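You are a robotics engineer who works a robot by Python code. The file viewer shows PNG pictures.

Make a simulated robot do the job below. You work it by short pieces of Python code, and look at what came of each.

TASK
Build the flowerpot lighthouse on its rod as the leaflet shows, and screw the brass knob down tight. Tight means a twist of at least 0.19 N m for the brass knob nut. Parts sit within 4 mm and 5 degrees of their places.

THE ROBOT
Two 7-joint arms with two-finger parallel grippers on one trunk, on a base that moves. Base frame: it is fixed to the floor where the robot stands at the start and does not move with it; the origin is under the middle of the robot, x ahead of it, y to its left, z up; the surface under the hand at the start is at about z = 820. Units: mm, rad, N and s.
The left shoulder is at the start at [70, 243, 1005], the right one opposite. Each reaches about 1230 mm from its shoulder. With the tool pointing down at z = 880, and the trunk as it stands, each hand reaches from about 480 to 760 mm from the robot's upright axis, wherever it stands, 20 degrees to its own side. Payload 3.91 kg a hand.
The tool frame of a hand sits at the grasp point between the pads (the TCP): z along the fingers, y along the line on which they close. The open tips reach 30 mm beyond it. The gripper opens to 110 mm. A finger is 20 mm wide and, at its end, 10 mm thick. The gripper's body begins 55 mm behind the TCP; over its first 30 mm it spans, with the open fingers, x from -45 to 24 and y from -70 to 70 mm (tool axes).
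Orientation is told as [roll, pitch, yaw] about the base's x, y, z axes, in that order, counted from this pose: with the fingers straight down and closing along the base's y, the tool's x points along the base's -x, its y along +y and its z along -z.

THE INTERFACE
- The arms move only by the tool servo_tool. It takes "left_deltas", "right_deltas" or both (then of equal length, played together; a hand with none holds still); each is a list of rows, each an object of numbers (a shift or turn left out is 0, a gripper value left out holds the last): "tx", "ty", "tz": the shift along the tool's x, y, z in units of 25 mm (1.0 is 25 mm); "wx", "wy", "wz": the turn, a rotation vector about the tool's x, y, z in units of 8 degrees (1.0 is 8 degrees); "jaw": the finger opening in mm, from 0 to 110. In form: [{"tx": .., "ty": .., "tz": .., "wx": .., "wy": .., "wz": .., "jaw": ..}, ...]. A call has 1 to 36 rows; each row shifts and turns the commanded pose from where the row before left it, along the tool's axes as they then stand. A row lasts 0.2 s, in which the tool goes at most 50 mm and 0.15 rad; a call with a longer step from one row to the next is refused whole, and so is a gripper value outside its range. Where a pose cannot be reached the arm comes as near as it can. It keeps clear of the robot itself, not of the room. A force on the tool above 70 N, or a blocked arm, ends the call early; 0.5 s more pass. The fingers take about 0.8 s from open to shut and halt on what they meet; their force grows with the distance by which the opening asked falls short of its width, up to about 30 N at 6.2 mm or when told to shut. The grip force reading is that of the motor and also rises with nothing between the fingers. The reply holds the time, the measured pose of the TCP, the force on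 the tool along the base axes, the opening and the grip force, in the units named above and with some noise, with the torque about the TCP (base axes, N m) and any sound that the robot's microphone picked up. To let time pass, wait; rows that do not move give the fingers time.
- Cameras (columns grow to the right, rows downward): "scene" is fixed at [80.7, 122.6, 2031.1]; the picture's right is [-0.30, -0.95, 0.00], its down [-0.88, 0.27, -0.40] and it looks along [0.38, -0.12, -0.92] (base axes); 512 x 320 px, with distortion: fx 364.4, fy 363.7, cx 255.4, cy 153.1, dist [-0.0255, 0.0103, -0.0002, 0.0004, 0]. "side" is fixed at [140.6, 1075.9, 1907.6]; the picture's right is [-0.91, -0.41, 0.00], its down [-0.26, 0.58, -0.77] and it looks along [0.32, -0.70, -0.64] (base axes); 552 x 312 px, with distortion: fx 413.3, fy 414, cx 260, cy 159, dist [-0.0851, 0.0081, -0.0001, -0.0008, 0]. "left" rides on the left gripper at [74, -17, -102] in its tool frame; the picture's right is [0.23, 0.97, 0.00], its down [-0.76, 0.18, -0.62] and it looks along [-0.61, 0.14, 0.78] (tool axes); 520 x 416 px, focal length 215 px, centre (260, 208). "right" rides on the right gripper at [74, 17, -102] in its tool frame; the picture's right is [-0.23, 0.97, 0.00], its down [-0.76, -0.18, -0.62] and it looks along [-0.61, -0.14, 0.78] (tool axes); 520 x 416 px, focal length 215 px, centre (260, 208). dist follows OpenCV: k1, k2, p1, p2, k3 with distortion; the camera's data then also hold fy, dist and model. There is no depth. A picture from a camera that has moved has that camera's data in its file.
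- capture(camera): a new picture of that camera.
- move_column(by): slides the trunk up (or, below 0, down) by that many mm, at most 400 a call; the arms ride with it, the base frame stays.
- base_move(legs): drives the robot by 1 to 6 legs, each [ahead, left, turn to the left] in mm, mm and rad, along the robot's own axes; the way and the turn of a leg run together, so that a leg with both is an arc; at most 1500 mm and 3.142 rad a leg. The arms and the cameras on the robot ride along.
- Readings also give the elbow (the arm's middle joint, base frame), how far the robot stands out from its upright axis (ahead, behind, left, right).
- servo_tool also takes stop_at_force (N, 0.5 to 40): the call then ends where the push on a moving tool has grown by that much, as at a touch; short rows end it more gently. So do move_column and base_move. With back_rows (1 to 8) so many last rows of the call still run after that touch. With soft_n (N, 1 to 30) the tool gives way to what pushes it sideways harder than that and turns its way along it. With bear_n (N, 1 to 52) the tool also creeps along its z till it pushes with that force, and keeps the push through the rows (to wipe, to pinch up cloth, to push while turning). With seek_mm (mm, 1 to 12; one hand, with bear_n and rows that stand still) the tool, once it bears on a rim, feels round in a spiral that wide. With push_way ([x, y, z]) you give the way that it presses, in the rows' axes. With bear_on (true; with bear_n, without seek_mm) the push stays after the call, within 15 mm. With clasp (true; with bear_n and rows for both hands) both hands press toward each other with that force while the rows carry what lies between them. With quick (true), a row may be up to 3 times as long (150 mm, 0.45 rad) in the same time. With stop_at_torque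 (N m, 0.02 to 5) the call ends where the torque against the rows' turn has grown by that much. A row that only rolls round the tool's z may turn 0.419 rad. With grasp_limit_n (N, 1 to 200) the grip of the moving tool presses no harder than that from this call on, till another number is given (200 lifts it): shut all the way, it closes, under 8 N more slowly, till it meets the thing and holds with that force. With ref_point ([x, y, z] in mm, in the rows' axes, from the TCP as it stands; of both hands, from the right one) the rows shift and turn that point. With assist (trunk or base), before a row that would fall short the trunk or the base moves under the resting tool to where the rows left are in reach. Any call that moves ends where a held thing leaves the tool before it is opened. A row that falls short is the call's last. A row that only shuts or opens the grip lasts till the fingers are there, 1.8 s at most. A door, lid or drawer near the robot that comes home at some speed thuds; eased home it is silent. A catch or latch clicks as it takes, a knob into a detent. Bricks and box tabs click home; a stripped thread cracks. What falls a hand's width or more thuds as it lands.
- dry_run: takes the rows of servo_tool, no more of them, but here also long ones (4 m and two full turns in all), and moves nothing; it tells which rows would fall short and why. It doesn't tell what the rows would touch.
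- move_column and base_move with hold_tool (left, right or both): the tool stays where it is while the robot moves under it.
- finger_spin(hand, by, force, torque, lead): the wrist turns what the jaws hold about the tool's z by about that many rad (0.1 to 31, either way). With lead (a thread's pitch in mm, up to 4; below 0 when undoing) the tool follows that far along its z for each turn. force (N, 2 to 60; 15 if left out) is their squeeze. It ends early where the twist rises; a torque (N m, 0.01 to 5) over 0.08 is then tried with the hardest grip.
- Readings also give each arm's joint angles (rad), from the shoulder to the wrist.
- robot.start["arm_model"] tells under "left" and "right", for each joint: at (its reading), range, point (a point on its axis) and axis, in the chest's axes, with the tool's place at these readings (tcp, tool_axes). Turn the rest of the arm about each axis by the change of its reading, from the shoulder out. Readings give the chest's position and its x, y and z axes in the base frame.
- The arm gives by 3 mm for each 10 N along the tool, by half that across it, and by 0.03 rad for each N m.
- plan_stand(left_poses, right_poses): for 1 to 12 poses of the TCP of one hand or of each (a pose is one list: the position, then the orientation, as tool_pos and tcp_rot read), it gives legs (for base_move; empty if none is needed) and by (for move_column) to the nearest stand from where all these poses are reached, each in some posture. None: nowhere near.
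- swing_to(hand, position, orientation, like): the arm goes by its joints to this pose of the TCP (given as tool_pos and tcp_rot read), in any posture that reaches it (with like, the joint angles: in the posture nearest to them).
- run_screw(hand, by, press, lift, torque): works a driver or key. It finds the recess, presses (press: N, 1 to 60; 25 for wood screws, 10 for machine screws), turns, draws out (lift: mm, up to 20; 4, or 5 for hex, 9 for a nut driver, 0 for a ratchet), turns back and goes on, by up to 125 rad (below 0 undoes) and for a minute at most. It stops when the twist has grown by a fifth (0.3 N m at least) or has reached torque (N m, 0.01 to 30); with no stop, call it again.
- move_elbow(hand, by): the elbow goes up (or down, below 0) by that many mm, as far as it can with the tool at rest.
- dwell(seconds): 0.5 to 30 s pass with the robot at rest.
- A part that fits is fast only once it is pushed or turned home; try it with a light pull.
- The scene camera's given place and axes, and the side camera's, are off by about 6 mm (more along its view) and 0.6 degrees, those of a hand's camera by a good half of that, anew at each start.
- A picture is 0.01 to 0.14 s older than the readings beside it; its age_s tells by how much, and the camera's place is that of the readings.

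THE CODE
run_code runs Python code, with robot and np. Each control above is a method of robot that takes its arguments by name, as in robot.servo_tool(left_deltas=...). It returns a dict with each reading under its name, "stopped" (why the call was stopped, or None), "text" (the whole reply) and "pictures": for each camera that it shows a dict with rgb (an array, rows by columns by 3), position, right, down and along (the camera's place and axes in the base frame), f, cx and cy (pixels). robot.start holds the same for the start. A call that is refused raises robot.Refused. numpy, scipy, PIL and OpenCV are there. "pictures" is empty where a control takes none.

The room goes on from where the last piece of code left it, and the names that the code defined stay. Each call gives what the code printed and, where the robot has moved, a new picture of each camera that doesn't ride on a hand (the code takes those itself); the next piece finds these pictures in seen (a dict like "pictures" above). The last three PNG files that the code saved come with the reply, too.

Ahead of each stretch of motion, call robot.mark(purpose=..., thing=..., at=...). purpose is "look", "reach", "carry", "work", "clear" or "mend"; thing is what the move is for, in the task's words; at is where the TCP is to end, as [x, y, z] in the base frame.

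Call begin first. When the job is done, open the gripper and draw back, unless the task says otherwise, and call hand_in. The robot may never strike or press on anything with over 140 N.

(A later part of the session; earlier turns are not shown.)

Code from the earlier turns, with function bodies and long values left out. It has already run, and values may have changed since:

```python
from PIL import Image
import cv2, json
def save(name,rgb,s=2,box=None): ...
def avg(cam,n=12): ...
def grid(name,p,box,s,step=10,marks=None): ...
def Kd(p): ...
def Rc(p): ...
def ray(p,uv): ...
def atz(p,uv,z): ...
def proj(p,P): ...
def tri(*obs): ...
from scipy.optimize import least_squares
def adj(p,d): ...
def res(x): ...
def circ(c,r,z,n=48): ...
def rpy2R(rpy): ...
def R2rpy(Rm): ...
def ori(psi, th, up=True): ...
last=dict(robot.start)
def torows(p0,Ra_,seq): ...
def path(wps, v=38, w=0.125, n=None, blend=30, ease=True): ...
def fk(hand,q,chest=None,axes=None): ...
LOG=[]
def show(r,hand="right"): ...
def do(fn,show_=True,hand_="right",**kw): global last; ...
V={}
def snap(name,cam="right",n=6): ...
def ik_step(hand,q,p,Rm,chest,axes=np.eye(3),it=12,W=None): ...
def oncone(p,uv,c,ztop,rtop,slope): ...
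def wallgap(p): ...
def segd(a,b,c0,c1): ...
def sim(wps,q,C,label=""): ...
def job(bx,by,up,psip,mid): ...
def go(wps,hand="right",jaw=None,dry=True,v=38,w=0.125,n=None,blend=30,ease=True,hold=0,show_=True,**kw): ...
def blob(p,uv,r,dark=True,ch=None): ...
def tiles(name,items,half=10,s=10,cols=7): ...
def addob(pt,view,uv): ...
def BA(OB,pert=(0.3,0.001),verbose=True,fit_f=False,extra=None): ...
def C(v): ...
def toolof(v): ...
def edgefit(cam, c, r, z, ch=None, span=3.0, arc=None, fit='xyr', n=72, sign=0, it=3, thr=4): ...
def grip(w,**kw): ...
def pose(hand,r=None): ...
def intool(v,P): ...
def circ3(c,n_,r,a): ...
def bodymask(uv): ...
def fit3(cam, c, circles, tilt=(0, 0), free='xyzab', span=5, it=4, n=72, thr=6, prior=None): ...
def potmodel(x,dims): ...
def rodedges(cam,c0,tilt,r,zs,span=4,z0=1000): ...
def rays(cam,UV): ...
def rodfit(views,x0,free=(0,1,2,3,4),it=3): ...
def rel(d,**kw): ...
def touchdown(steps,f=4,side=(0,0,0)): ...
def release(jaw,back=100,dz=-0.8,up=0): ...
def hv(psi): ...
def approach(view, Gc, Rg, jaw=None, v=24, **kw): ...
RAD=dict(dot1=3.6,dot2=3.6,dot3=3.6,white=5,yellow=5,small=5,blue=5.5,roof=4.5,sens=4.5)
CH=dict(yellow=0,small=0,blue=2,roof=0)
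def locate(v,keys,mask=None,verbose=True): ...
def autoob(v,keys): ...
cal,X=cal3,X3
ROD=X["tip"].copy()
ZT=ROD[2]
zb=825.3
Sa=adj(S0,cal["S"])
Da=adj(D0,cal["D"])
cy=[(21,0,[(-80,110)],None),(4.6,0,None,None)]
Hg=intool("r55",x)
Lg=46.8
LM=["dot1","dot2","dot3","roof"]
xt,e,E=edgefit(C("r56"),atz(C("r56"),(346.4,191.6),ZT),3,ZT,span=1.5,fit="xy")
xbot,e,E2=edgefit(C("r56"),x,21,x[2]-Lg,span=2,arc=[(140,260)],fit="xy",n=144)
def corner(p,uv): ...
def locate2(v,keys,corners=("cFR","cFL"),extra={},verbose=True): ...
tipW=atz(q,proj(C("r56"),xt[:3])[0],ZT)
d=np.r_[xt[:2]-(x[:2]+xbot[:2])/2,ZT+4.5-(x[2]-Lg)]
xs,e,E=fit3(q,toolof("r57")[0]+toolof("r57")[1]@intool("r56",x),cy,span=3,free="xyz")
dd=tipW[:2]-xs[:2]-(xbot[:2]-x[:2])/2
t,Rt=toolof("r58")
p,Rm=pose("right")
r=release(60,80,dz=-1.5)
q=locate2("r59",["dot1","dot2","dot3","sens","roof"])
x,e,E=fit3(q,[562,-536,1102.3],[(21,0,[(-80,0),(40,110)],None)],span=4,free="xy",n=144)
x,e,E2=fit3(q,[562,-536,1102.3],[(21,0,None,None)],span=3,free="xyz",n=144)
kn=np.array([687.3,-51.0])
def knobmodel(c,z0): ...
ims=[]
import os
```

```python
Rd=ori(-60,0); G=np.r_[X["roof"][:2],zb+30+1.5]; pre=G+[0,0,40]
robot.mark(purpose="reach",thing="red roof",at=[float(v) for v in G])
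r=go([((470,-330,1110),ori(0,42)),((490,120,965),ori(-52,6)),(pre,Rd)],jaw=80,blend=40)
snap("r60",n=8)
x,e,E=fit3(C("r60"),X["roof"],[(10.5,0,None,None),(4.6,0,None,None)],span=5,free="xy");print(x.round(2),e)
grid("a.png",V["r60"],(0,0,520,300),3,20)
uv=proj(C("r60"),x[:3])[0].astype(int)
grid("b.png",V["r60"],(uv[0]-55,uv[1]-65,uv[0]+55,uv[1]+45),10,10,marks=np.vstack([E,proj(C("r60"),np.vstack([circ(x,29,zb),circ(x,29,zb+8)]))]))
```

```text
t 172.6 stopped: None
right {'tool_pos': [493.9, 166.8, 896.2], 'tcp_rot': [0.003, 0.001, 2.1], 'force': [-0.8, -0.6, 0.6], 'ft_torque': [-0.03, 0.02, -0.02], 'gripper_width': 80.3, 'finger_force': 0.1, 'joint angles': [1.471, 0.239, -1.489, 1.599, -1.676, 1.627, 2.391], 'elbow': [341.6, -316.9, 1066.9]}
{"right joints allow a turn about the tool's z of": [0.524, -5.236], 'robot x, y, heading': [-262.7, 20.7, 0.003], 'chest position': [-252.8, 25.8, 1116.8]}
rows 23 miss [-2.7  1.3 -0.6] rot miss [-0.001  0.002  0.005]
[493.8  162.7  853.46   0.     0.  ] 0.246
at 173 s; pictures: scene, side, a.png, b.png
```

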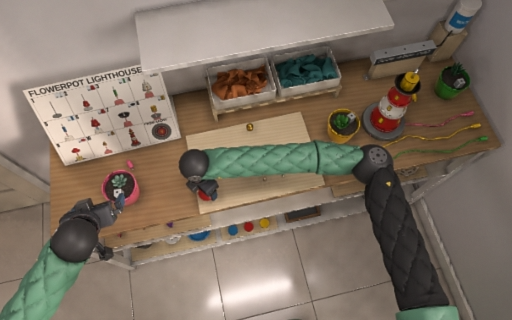

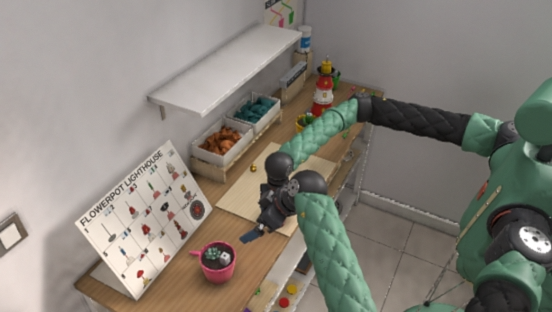

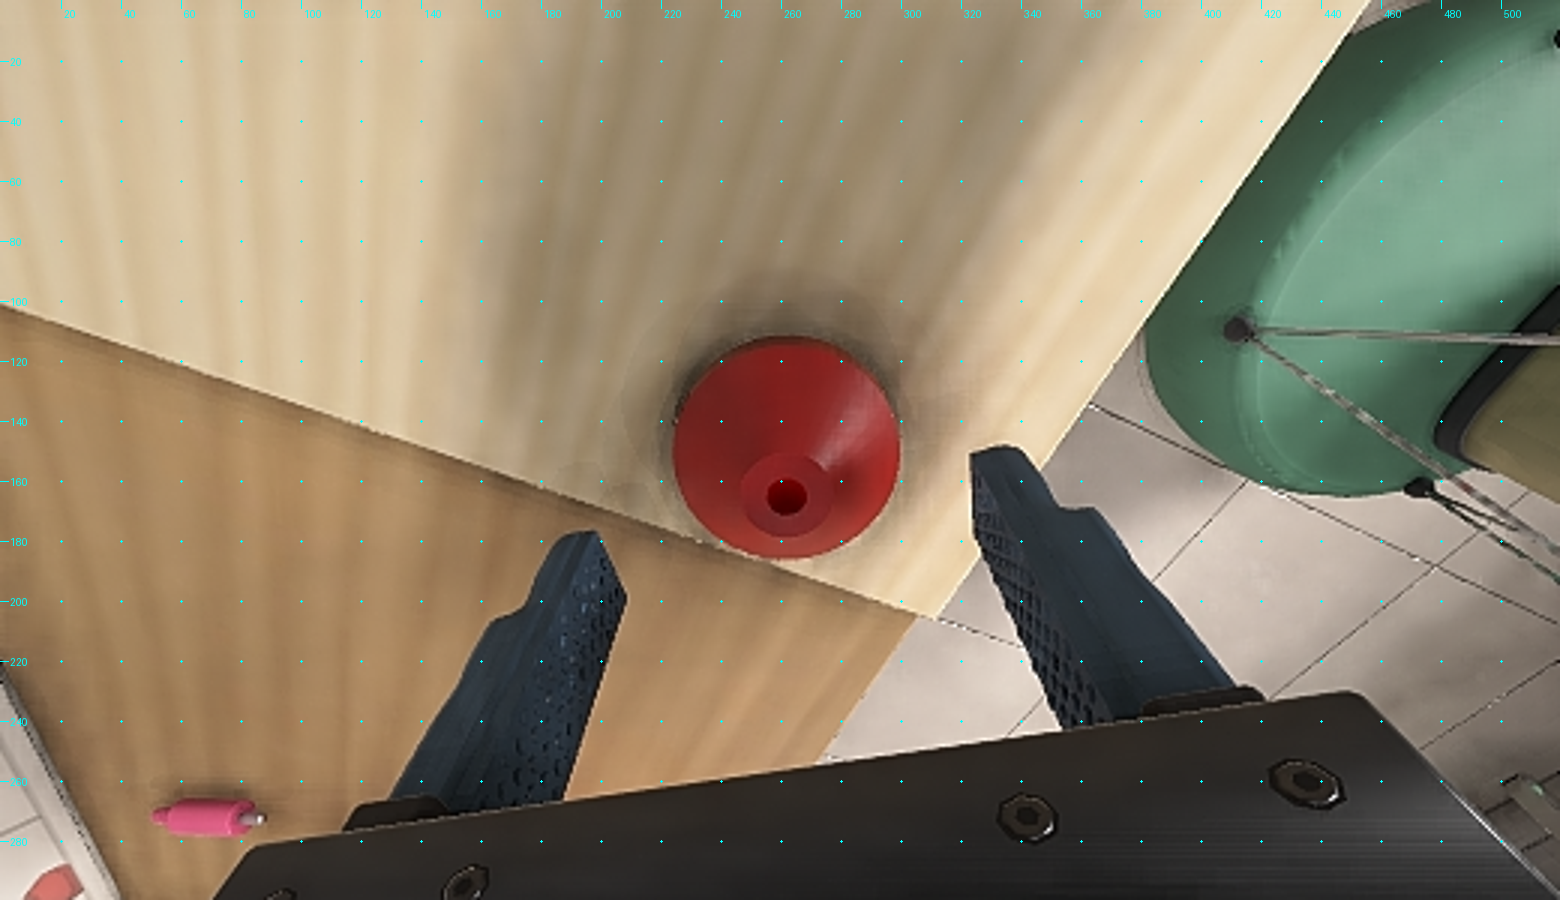

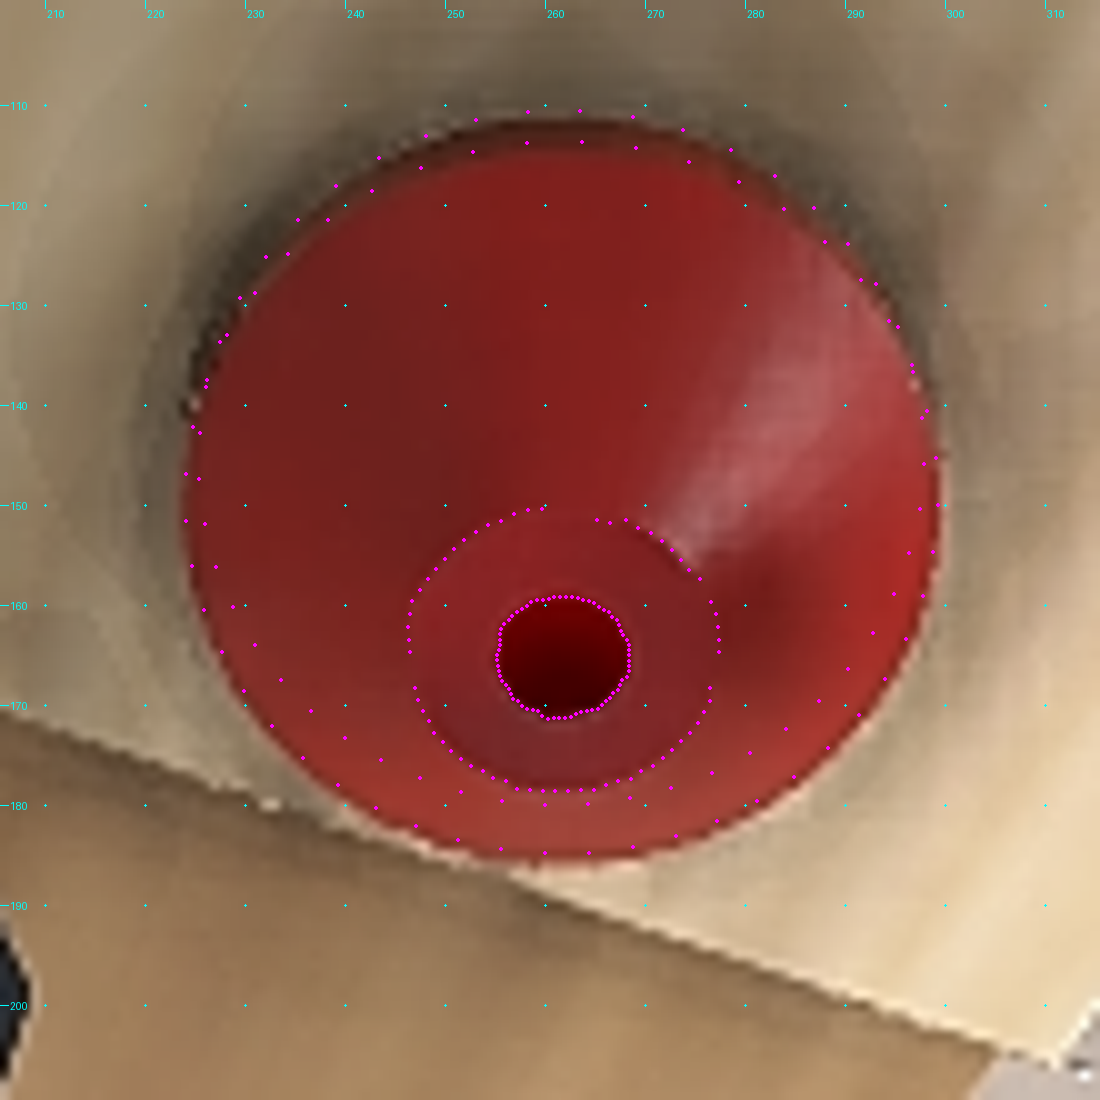

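```python
xs1,e,E=edgefit(C("r60"),x,29,zb+9,span=3,arc=[(30,210)],fit="xyr",n=144);print("skirt top",xs1.round(2),e)
xs2,e,E=edgefit(C("r60"),x,29,zb,span=2,arc=[(-100,-20)],fit="xy",n=144);print("skirt foot",xs2.round(2),e)
for v in ["r46","r32","r23"]:
    print(v,edgefit(C(v),X["roof"],4.6,853.5,span=4)[0].round(2),edgefit(C(v),X["roof"],29,zb,span=3,arc=[(170,290)],fit="xy")[0].round(2))
print(toolof("r60")[0],last["right_tool_pos"])
Gc=np.r_[(x[:2]+xs1[:2])/2,zb+30+3.2]
r=approach("r60",Gc,Rd,v=14,jaw=74)
snap("r61",n=8)
x,e,E=fit3(C("r61"),np.r_[Gc[:2],853.5],[(10.5,0,None,None),(4.6,0,None,None)],span=6,free="xy");print(x.round(2),e,intool("r61",x).round(2))
xs1,e,E2=edgefit(C("r61"),x,29,zb+9,span=4,arc=[(70,170)],fit="xy",n=144);print("skirt top",xs1.round(2),e,intool("r61",xs1).round(2))
uv=proj(C("r61"),x[:3])[0].astype(int)
grid("b.png",V["r61"],(uv[0]-80,uv[1]-85,uv[0]+80,uv[1]+45),8,10,marks=np.vstack([E,proj(C("r61"),np.vstack([circ(x,29,zb),circ(x,29,zb+9)]))]))
```

```text
skirt top [493.66 163.13 834.3   29.11] 0.08097305539589032
skirt foot [493.62 163.08 825.3   29.  ] 0.16103618926795266
r46 [497.54 163.94 853.5    4.62] [498.08 164.77 825.3   29.  ]
r32 [497.67 165.47 853.5    4.54] [498.12 166.57 825.3   29.  ]
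r23 [496.07 163.84 853.5    4.54] [496.02 165.76 825.3   29.  ]
[493.7233224  164.60013057 896.20059453] [493.9, 166.8, 896.2]
t 174.7 stopped: None
right {'tool_pos': [493.8, 164.4, 858.6], 'tcp_rot': [0.003, 0.001, 2.092], 'force': [0.2, 0.1, 0.6], 'ft_torque': [0.01, 0.01, 0.01], 'gripper_width': 74.2, 'finger_force': 0.1, 'joint angles': [1.435, 0.244, -1.513, 1.593, -1.709, 1.595, 2.391], 'elbow': [336.7, -318.0, 1048.8]}
{"right joints allow a turn about the tool's z of": [0.524, -5.236], 'robot x, y, heading': [-262.7, 20.7, 0.003], 'chest position': [-253.0, 25.6, 1116.8]}
rows 5 miss [ 0.4 -0.9  0.4] rot miss [-0.002  0.002 -0.003]
[494.43 163.82 853.5    0.     0.  ] 0.383 [-1.74 -0.8   5.59]
skirt top [494.15 164.86 834.3   29.  ] 0.1315106553212742 [-2.78 -1.14 24.79]
at 175 s; pictures: scene, side, b.png
```

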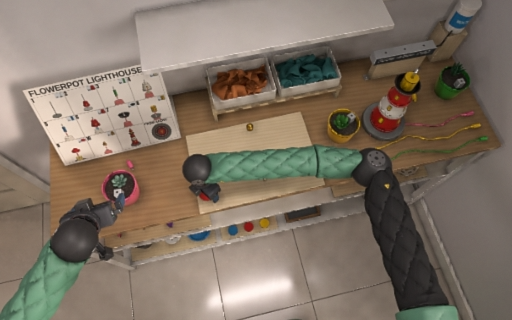

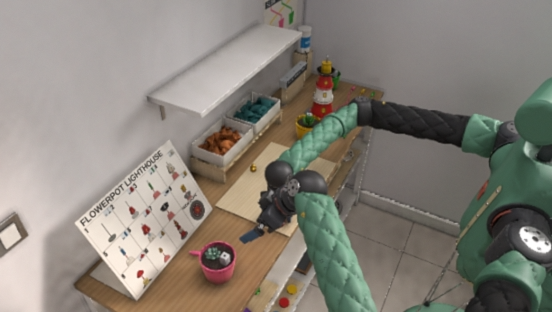

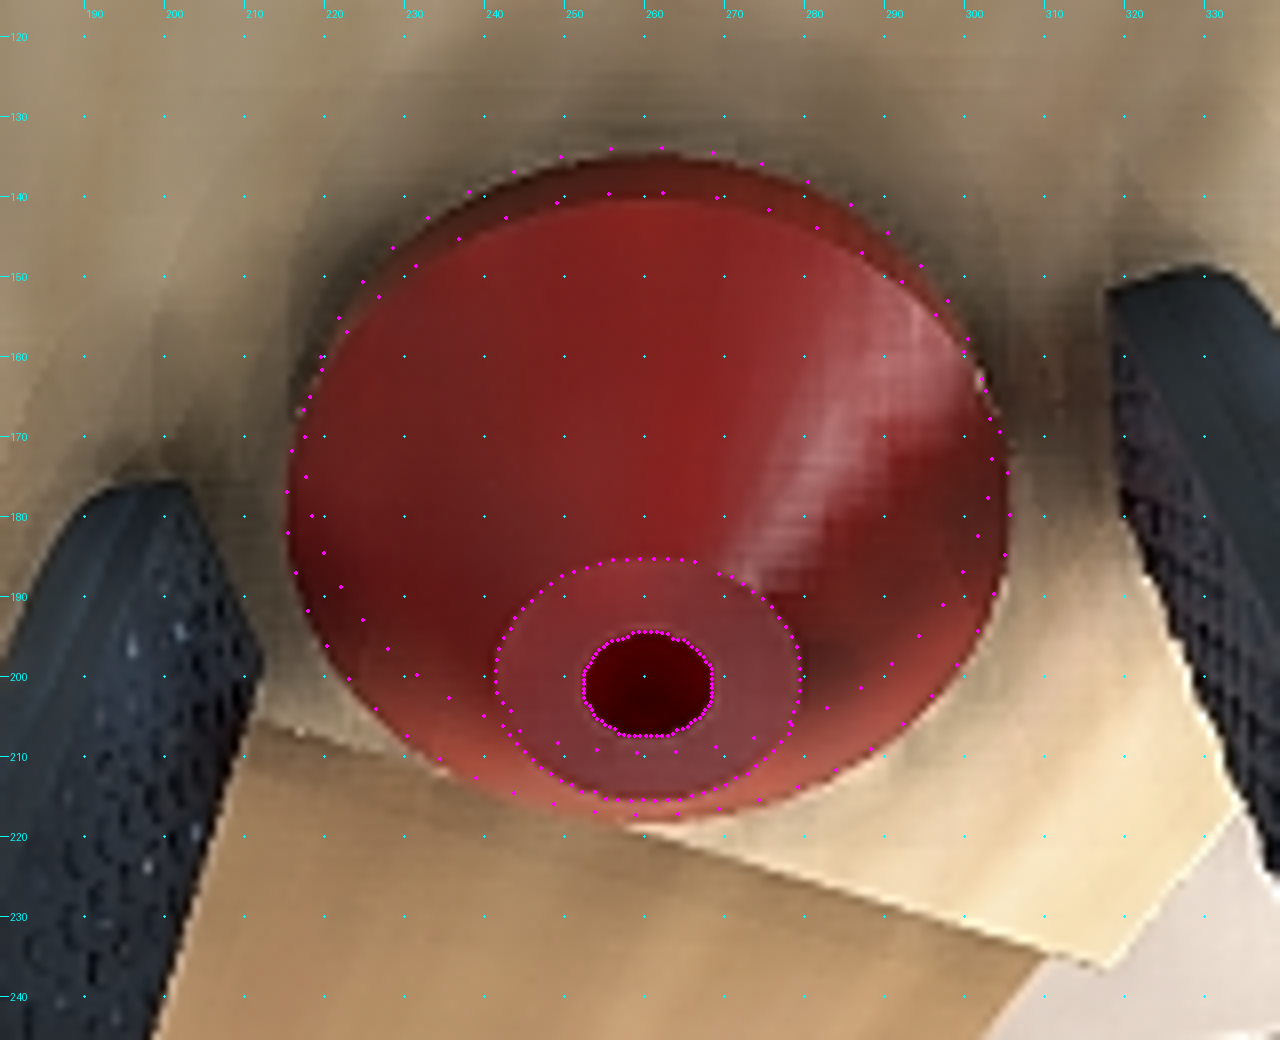

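```python
def rooffit(v,c,verbose=True):
    cam=C(v) if isinstance(v,str) else v
    t,Rt=toolof(v) if isinstance(v,str) else (None,None)
    s,e,E=edgefit(cam,c,29.05,c[2]-18.5,span=3,arc=[(70,170),(-110,-10)],fit="xyz",n=144)
    h,e2,E2=edgefit(cam,c,4.58,c[2],span=4,fit="xy")
    uv=proj(cam,h[:3])[0]; zs=np.arange(s[2]+12,s[2]+26,0.05); P=np.array([atz(cam,uv,z) for z in zs]); i=np.argmin(np.linalg.norm(P[:,:2]-s[:2],axis=1))
    if verbose: print("skirt",s.round(2),round(e,2),"hole",P[i].round(2),"cone h",round(P[i,2]-s[2],2))
    return s,P[i],np.vstack([E,E2])
s,h,E=rooffit("r61",x[:3]+[0,0.5,-0.5]); print(intool("r61",s).round(2))
f,e,E2=edgefit(C("r61"),s,29.05,zb,span=2,arc=[(-100,-20)],fit="z",n=144);print("foot",f.round(2),intool("r61",f).round(2))
p,Rm=pose("right")
r=do("servo_tool",right_deltas=[dict(tz=1.2/25,tx=-1.5/25,ty=-0.7/25,jaw=66.),dict(jaw=0.)],grasp_limit_n=16)
snap("r62",n=8)
s,h,E=rooffit("r62",h); print(intool("r62",s).round(2),intool("r62",h).round(2))
grid("b.png",V["r62"],(uv[0]-80,uv[1]-85,uv[0]+80,uv[1]+45),8,10,marks=E)
```

```text
skirt [494.59 164.02 835.3   29.05] 0.12 hole [494.41 163.95 853.35] cone h 18.05
[-1.84 -1.1  23.79]
foot [494.59 164.02 826.69  29.05] [-1.84 -1.13 32.4 ]
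t 176.0 stopped: None
right {'tool_pos': [493.3, 164.4, 858.3], 'tcp_rot': [-0.001, 0.001, 2.091], 'force': [1.1, 0.5, 2.7], 'ft_torque': [0.03, -0.17, -0.07], 'gripper_width': 57.1, 'finger_force': 14.3, 'joint angles': [1.435, 0.243, -1.513, 1.593, -1.71, 1.593, 2.395], 'elbow': [336.9, -318.7, 1048.7]}
{"right joints allow a turn about the tool's z of": [0.524, -5.236], 'robot x, y, heading': [-262.7, 20.7, 0.003], 'chest position': [-253.2, 25.6, 1116.8]}
skirt [493.66 165.02 834.52  29.05] 0.15 hole [493.54 165.   852.37] cone h 17.85
[-0.35 -0.36 23.27] [-0.42 -0.22  5.42]
at 176 s; pictures: scene, side, b.png
```

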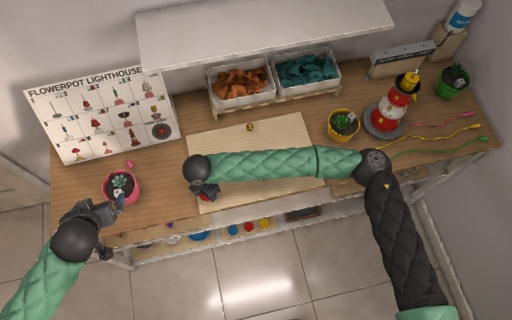

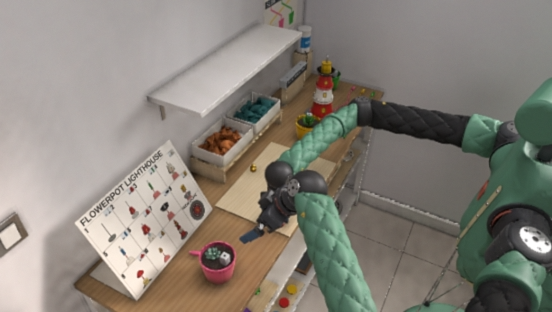

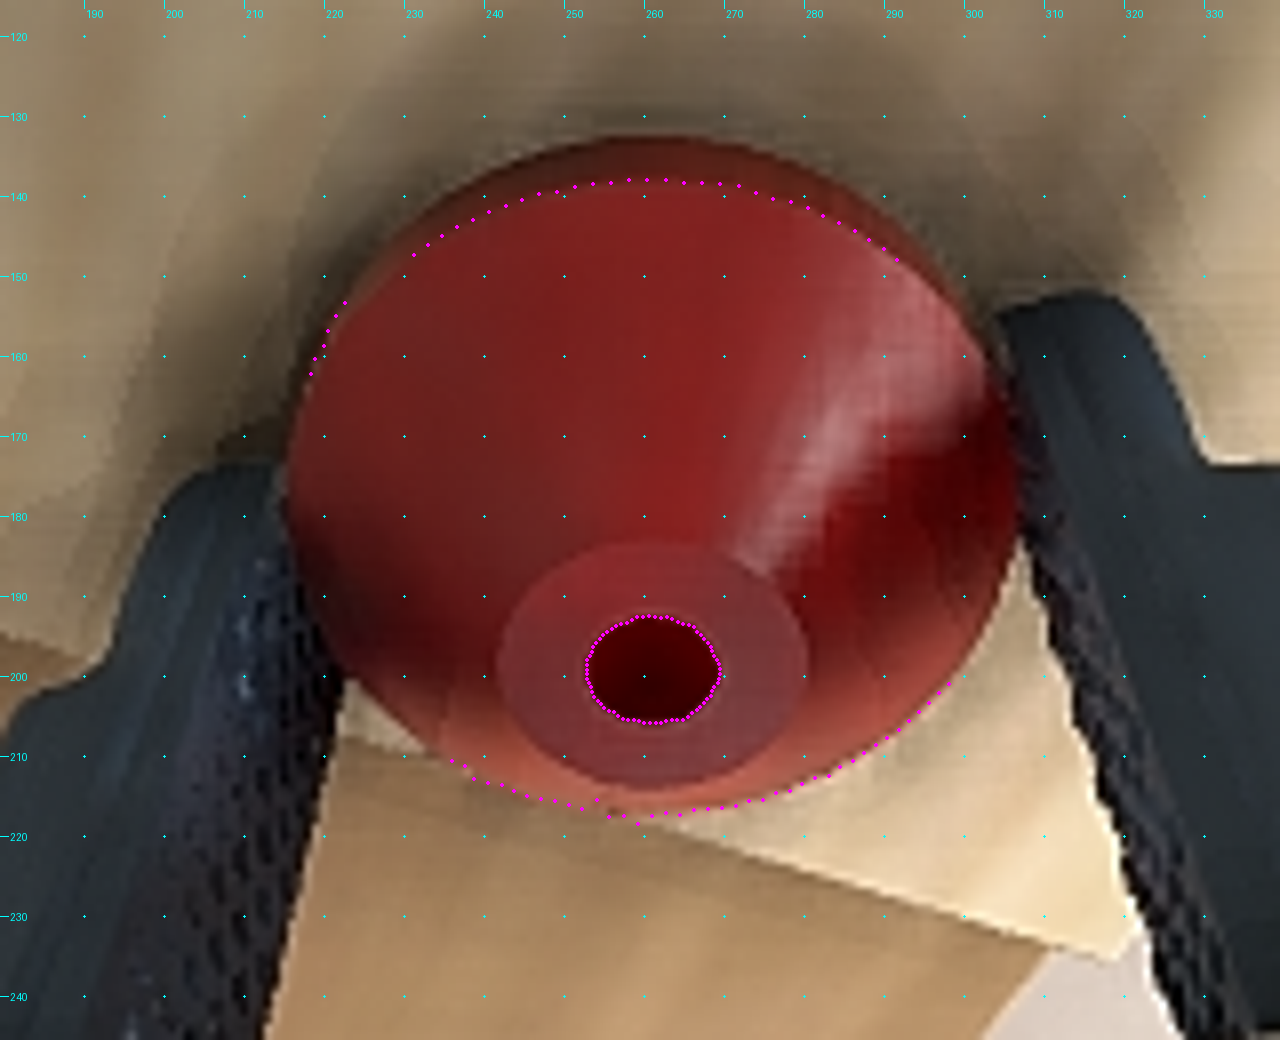

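```python
Hs=intool("r62",s); Hh=intool("r62",h)
T=ROD+[0,0,9+31.9]-Rd@np.r_[Hs[:2],0]; St=T+hv(120)*42
robot.mark(purpose="carry",thing="red roof",at=[float(T[0]),float(T[1]),1135])
r=do("move_column",by=130)
assert r["right_gripper_width"]>55
p,Rm=pose("right")
r=go([((505,-300,St[2]+3),Rd),(St,Rd)],blend=50)
snap("r63",n=10)
t,Rt=toolof("r63")
s,h,E=rooffit("r63",t+Rt@Hh); print(intool("r63",s).round(2),intool("r63",h).round(2))
grid("a.png",V["r63"],(0,0,520,300),3,20,marks=proj(C("r63"),circ(ROD,3,ZT,12)))
grid("b.png",V["r63"],(200,70,330,230),8,10,marks=np.vstack([E,proj(C("r63"),circ(ROD,3,ZT,12))]))
```

```text
t 178.2 stopped: None
right {'tool_pos': [494.2, 164.3, 985.1], 'tcp_rot': [0.003, 0.002, 2.09], 'force': [-0.1, -0.1, 0.3], 'ft_torque': [-0.02, 0.03, 0.0], 'gripper_width': 57.1, 'finger_force': 14.5, 'joint angles': [1.438, 0.243, -1.517, 1.597, -1.705, 1.593, 2.398], 'elbow': [335.6, -321.2, 1176.7]}
{'robot x, y, heading': [-262.7, 20.7, 0.003], 'chest position': [-251.3, 25.2, 1244.7]}
t 183.4 stopped: None
right {'tool_pos': [541.5, -498.7, 1185.2], 'tcp_rot': [0.002, 0.001, 2.1], 'force': [-0.4, 0.8, -0.2], 'ft_torque': [0.04, 0.02, -0.02], 'gripper_width': 57.1, 'finger_force': 14.1, 'joint angles': [1.611, 1.1, -1.365, 1.576, -1.555, 1.806, 1.52], 'elbow': [84.6, -688.4, 1261.5]}
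{"right joints allow a turn about the tool's z of": [1.396, -4.363], 'robot x, y, heading': [-262.7, 20.7, 0.001], 'chest position': [-253.3, 19.5, 1242.9]}
rows 21 miss [0.4 0.5 0.6] rot miss [0.    0.001 0.006]
skirt [ 541.34 -499.57 1162.37   29.05] 0.13 hole [ 541.29 -499.6  1180.42] cone h 18.05
[-0.56 -0.31 23.74] [-0.58 -0.24  5.69]
at 183 s; pictures: scene, side, a.png, b.png
```

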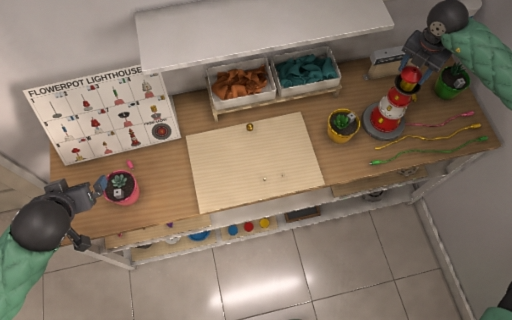

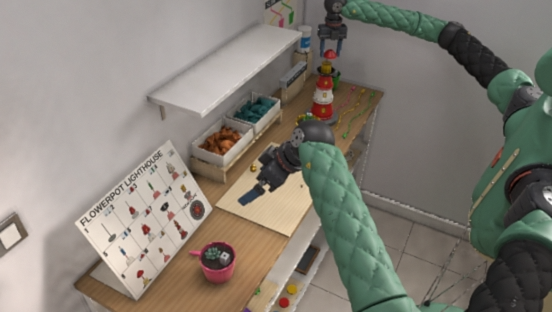

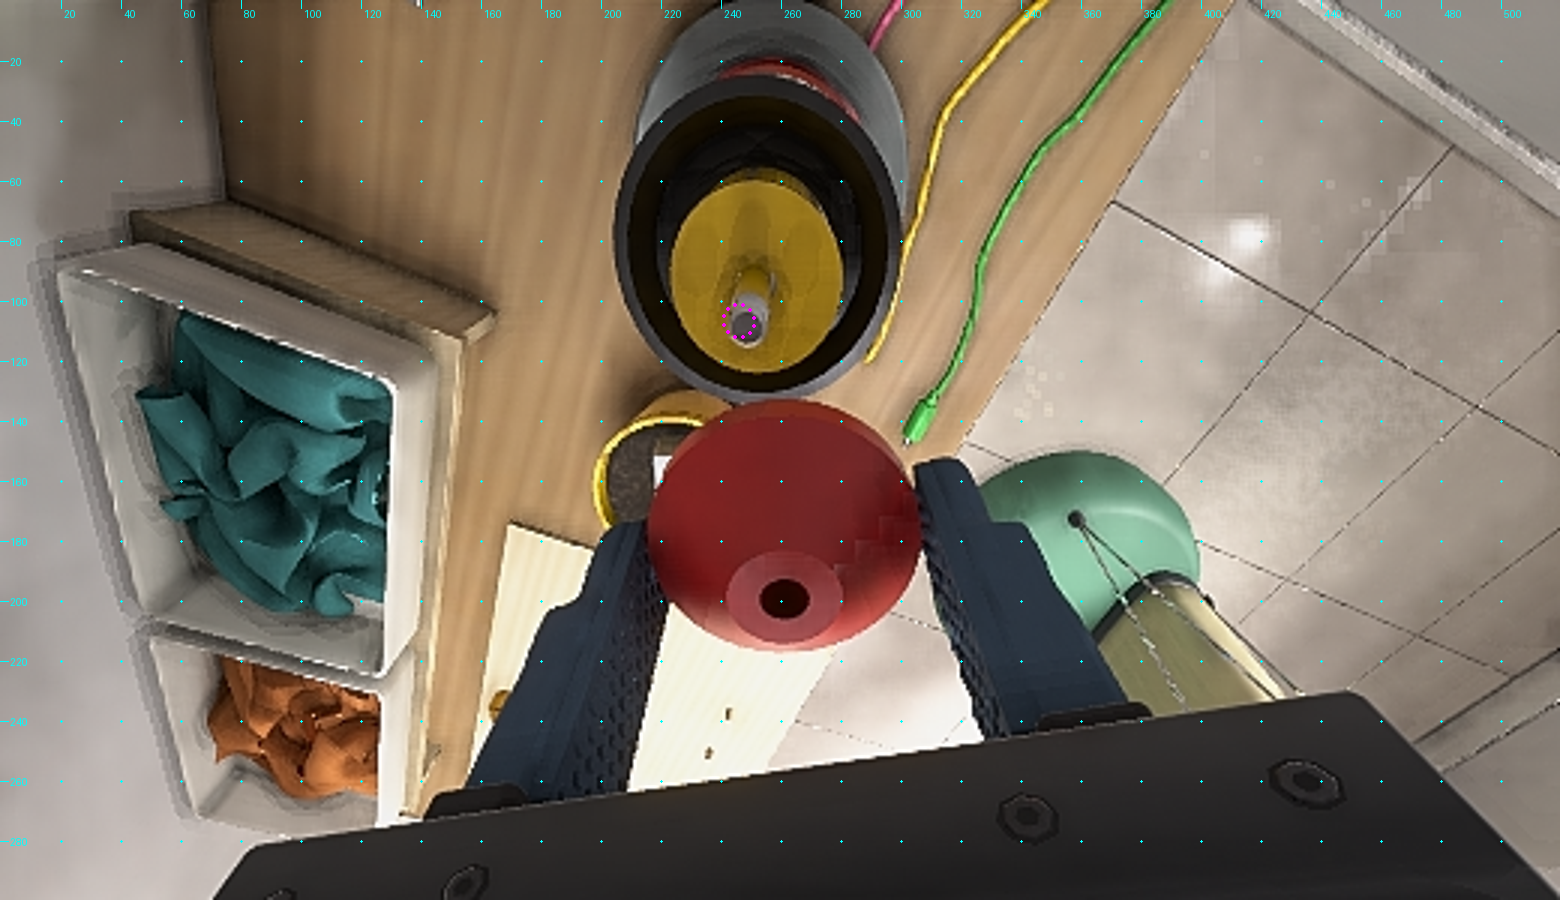

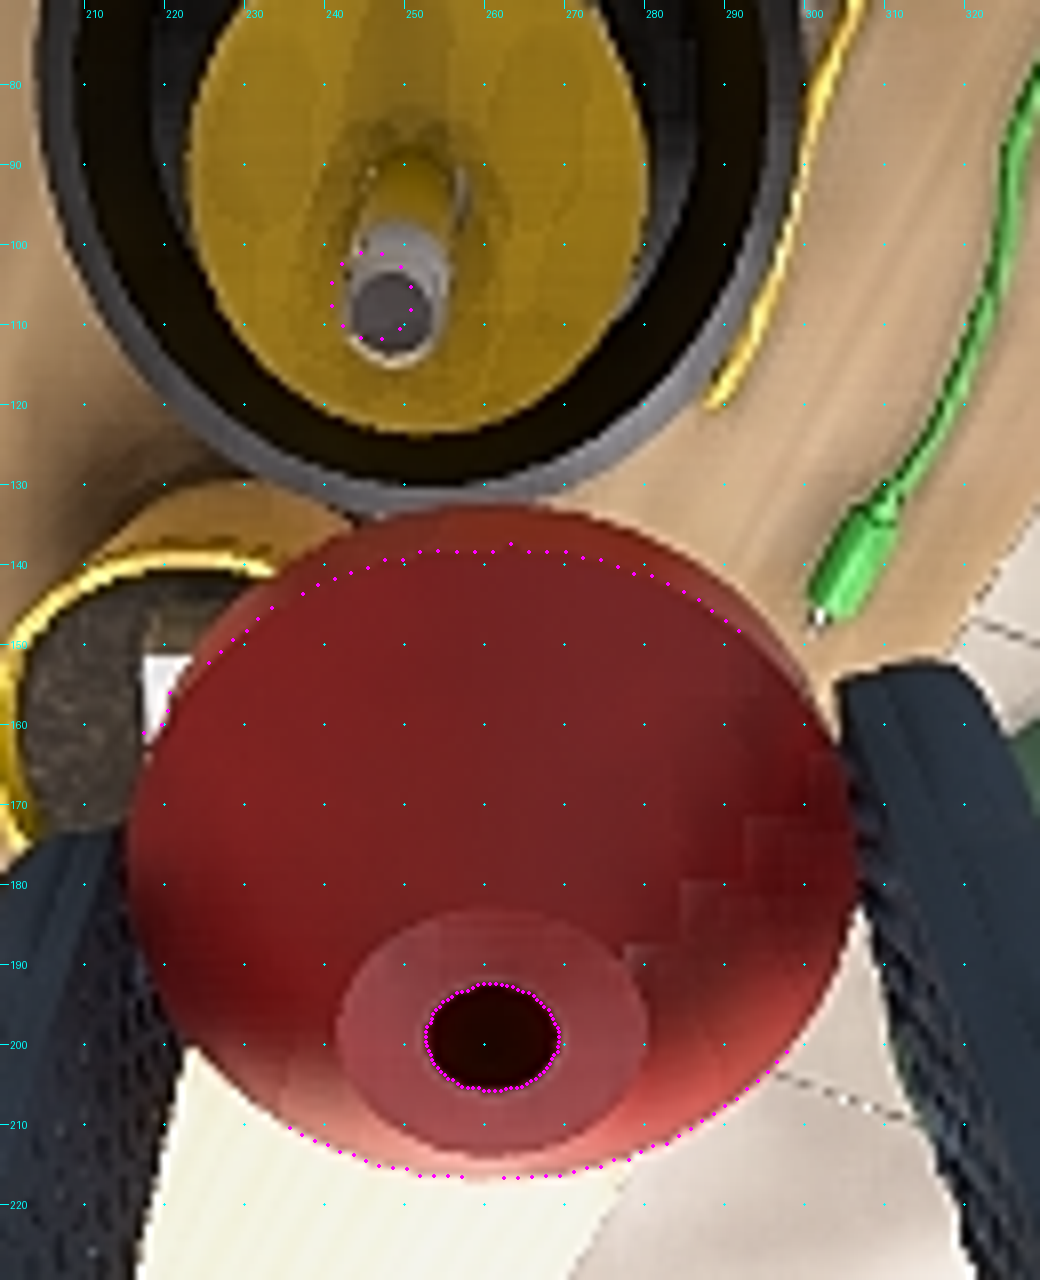

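```python
c=C("r63")
xt,e,E=edgefit(c,atz(c,(248.3,108.6),ZT),3,ZT,span=1.5,fit="xy");print("tip",xt.round(2),e)
xd,e,E2=edgefit(c,xt,41.05,1070.7,span=4,fit="xyz",arc=[(-190,80)],n=144);print("dish",xd.round(2),e)
xl,e,E3=edgefit(c,xt,21.2,1103,span=3,fit="xy",n=144);print("lantern",xl.round(2),e)
xd0,e,E2=edgefit(c,xt,41.05,1070.7,span=4,fit="xy",arc=[(-190,80)],n=144);print("dish",xd0.round(2),e)
offD=xt[:2]-xd0[:2]; offL=xt[:2]-xl[:2]
d=np.r_[xt[:2]-s[:2],ZT+5-(s[2]-8.6)];print(d)
r=rel(d,v=16)
snap("r64",n=10)
t,Rt=toolof("r64");c=C("r64")
s,h,E=rooffit("r64",t+Rt@Hh)
xd1,e,E2=edgefit(c,xt,41.05,1070.7,span=4,fit="xy",arc=[(-160,40)],n=144);print("dish",xd1.round(2),e)
xd2,e,_=edgefit(c,xt,41.05,1070.7,span=4,fit="xyz",arc=[(-160,40)],n=144);print("dish",xd2.round(2),e)
print("off",xd1[:2]+offD-s[:2], xd2[:2]+(xt[:2]-xd[:2])-s[:2])
grid("b.png",V["r64"],(190,60,340,230),7,10,marks=np.vstack([E,E2,proj(c,circ(xd1[:2]+offD-offL,21.2,1103))]))
```

```text
tip [ 560.44 -535.14 1144.17    3.  ] 0.14653186685122196
dish [ 560.31 -534.54 1070.72   41.05] 0.11229587765602832
lantern [ 559.81 -535.17 1103.     21.2 ] 0.15156610785041286
dish [ 560.31 -534.54 1070.7    41.05] 0.11565856497127752
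[ 19.097897   -35.5648645   -4.59815561]
t 184.6 stopped: None
right {'tool_pos': [559.3, -535.7, 1181.5], 'tcp_rot': [0.002, 0.001, 2.1], 'force': [0.1, 0.1, -0.1], 'ft_torque': [0.04, -0.01, -0.01], 'gripper_width': 57.1, 'finger_force': 13.4, 'joint angles': [1.611, 1.094, -1.375, 1.487, -1.574, 1.796, 1.435], 'elbow': [87.6, -687.9, 1266.7]}
{"right joints allow a turn about the tool's z of": [1.571, -4.363], 'robot x, y, heading': [-262.7, 20.7, 0.003], 'chest position': [-252.5, 20.1, 1246.3]}
rows 4 miss [-0.8 -1.7  0.3] rot miss [-0.     0.    -0.001]
skirt [ 560.14 -537.19 1157.67   29.05] 0.16 hole [ 560.09 -537.21 1175.72] cone h 18.05
dish [ 560.2  -535.39 1070.7    41.05] 0.154990554312671
dish [ 560.23 -535.27 1069.88   41.05] 0.12816675214793646
off [0.19577932 1.20399868] [0.22198408 1.31838719]
at 185 s; pictures: scene, side, b.png
```

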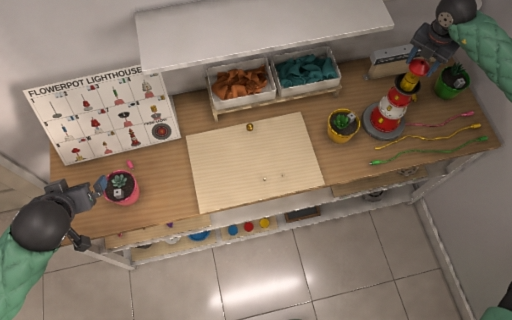

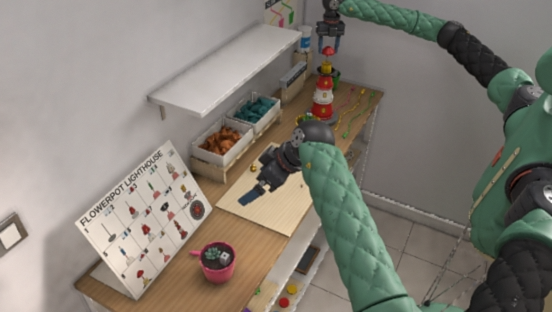

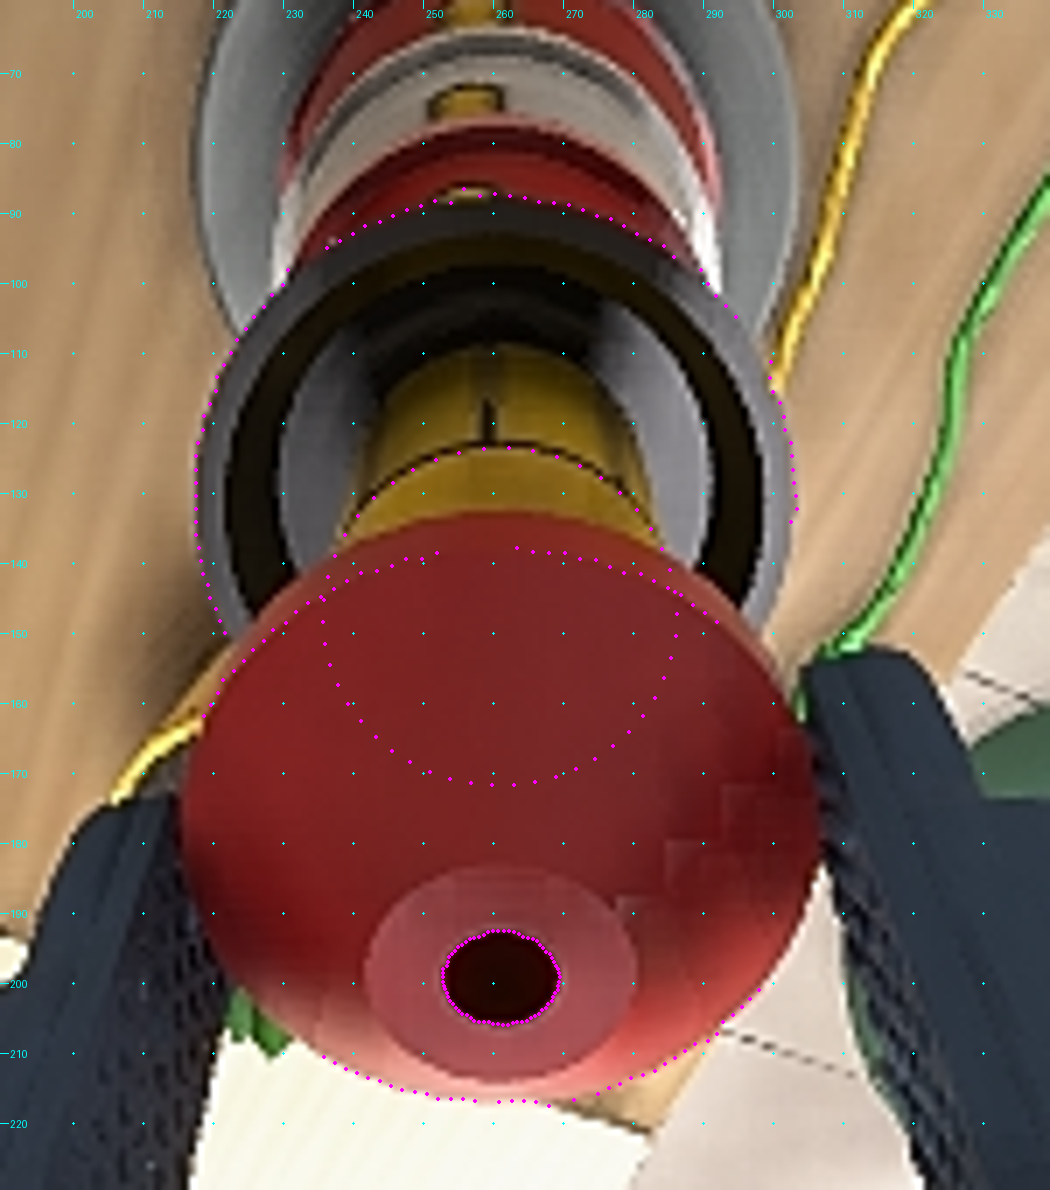

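```python
r=touchdown([0.7,1.5,2,1.5,1.5,2,3,4,5,5,5,4,3,2,1.5,1.2,1.2,1.2,1.2,1.2,1.2,1.2],3,side=(0.2,1.2,0))
snap("r65",n=10)
t,Rt=toolof("r65");c=C("r65")
s,h,E=rooffit("r65",t+Rt@Hh); print(intool("r65",s).round(2),intool("r65",h).round(2))
grid("b.png",V["r65"],(190,100,340,240),7,10,marks=np.vstack([E,proj(c,circ(h,3,ZT,16))]))
```

```text
t 187.2 stopped: stopped in row 11 (right hand): the force on the tool changed by as much as was asked; the commanded pose now lies on the row's line, as far along as the tool got
right {'tool_pos': [560.8, -535.6, 1161.6], 'tcp_rot': [0.002, 0.001, 2.098], 'force': [-0.7, -0.1, -0.4], 'ft_torque': [-0.01, 0.04, -0.01], 'gripper_width': 57.1, 'finger_force': 14.2, 'joint angles': [1.585, 1.096, -1.377, 1.494, -1.583, 1.772, 1.436], 'elbow': [84.2, -688.7, 1256.5]}
{"right joints allow a turn about the tool's z of": [1.571, -4.363], 'robot x, y, heading': [-262.7, 20.7, 0.001], 'chest position': [-252.5, 20.0, 1246.3], 'stopped in row 11 (right hand)': "the force on the tool changed by as much as was asked; the commanded pose now lies on the row's line, as far along as the tool got"}
skirt [ 561.25 -535.02 1139.12   29.05] 0.21 hole [ 561.05 -535.08 1156.92] cone h 17.8
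[-0.34 -0.46 23.21] [-0.39 -0.21  5.41]
at 187 s; pictures: scene, side, b.png
```

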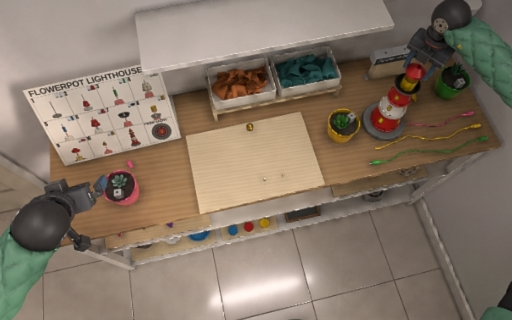

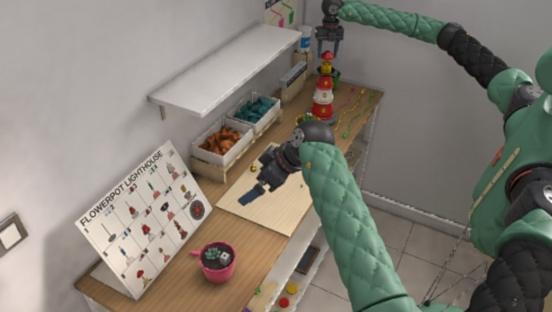

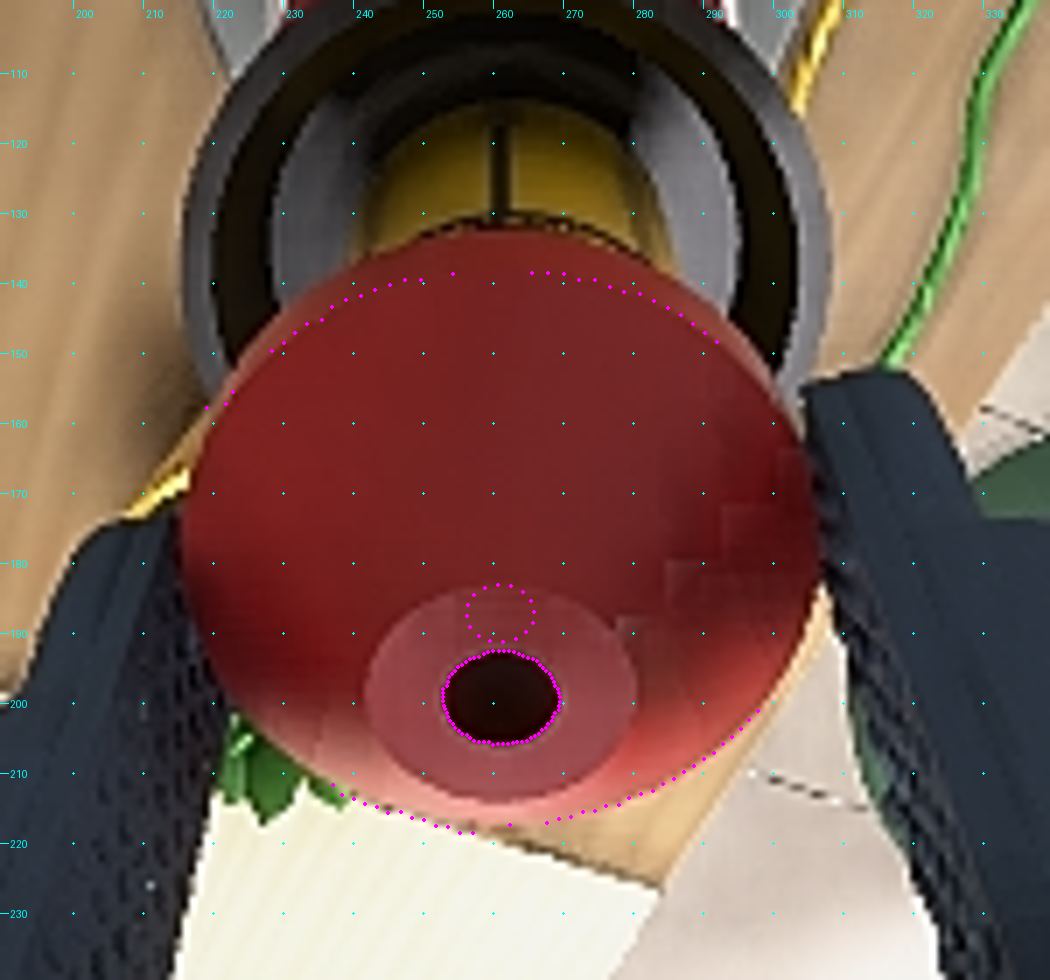

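```python
xd1,e,E2=edgefit(c,xt,41.05,1070.7,span=4,fit="xy",arc=[(-160,40)],n=144);print("dish",xd1.round(2),e)
xd2,e,_=edgefit(c,xt,41.05,1070.7,span=4,fit="xyz",arc=[(-160,40)],n=144);print("dish",xd2.round(2),e)
sm_=t+Rt@np.array([-0.45,-0.3,23.5])
print("off",xd1[:2]+offD-sm_[:2], xd2[:2]+(xt[:2]-xd[:2])-sm_[:2])
print(LOG[-1][1]["text"])
q=dict(V["r65"]);q["rgb"]=255*(q["rgb"]/255)**0.45
grid("a.png",q,(245,185,277,213),25,5)
S1=avg("scene",10);D1=avg("side",10)
grid("b.png",D1,(312,40,345,80),24,5,marks=proj(Da,np.array([[562.2,-535.9,z] for z in (1103,1130,1144)])))
grid("c.png",S1,(395,50,430,92),22,5,marks=proj(Sa,np.array([[562.2,-535.9,z] for z in (1103,1130,1144)])))
```

```text
dish [ 559.99 -534.5  1070.7    41.05] 0.11347280156051806
dish [ 560.   -534.57 1071.24   41.05] 0.11109399127934402
off [-0.93030522 -0.09772259] [-0.92082771 -0.16598711]
clock: 187.2
left_tool_pos: [439.8, 427.0, 1259.1]
left_tcp_rot: [-0.005, -0.661, -0.002]
left_force: [-0.3, 0.4, 0.3]
left_ft_torque: [-0.01, 0.04, 0.0]
left_gripper_width: 110.0
left_finger_force: 0.1
left_joint angles: [1.71, 1.314, -1.365, 2.161, 1.292, -1.389, 0.859]
left_elbow: [-21.1, 776.5, 1277.6]
right_tool_pos: [560.8, -535.6, 1161.6]
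right_tcp_rot: [0.002, 0.001, 2.098]
right_force: [-0.7, -0.1, -0.4]
right_ft_torque: [-0.01, 0.04, -0.01]
right_gripper_width: 57.1
right_finger_force: 14.2
right_joint angles: [1.585, 1.096, -1.377, 1.494, -1.583, 1.772, 1.436]
right_elbow: [84.2, -688.7, 1256.5]
right joints allow a turn about the tool's z of: [1.571, -4.363]
trunk travel left (down, up): [-691.0, 249.0]
robot x, y, heading: [-262.7, 20.7, 0.001]
stands out: [885.0, 270.0, 843.0, 790.0]
chest position: [-252.5, 20.0, 1246.3]
chest axes: [[1.0, -0.0027, -0.008], [0.0027, 1.0, 0.0003], [0.008, -0.0003, 1.0]]
stopped in row 11 (right hand): the force on the tool changed by as much as was asked; the commanded pose now lies on the row's line, as far along as the tool got
at 187 s; pictures: a.png, b.png, c.png
```

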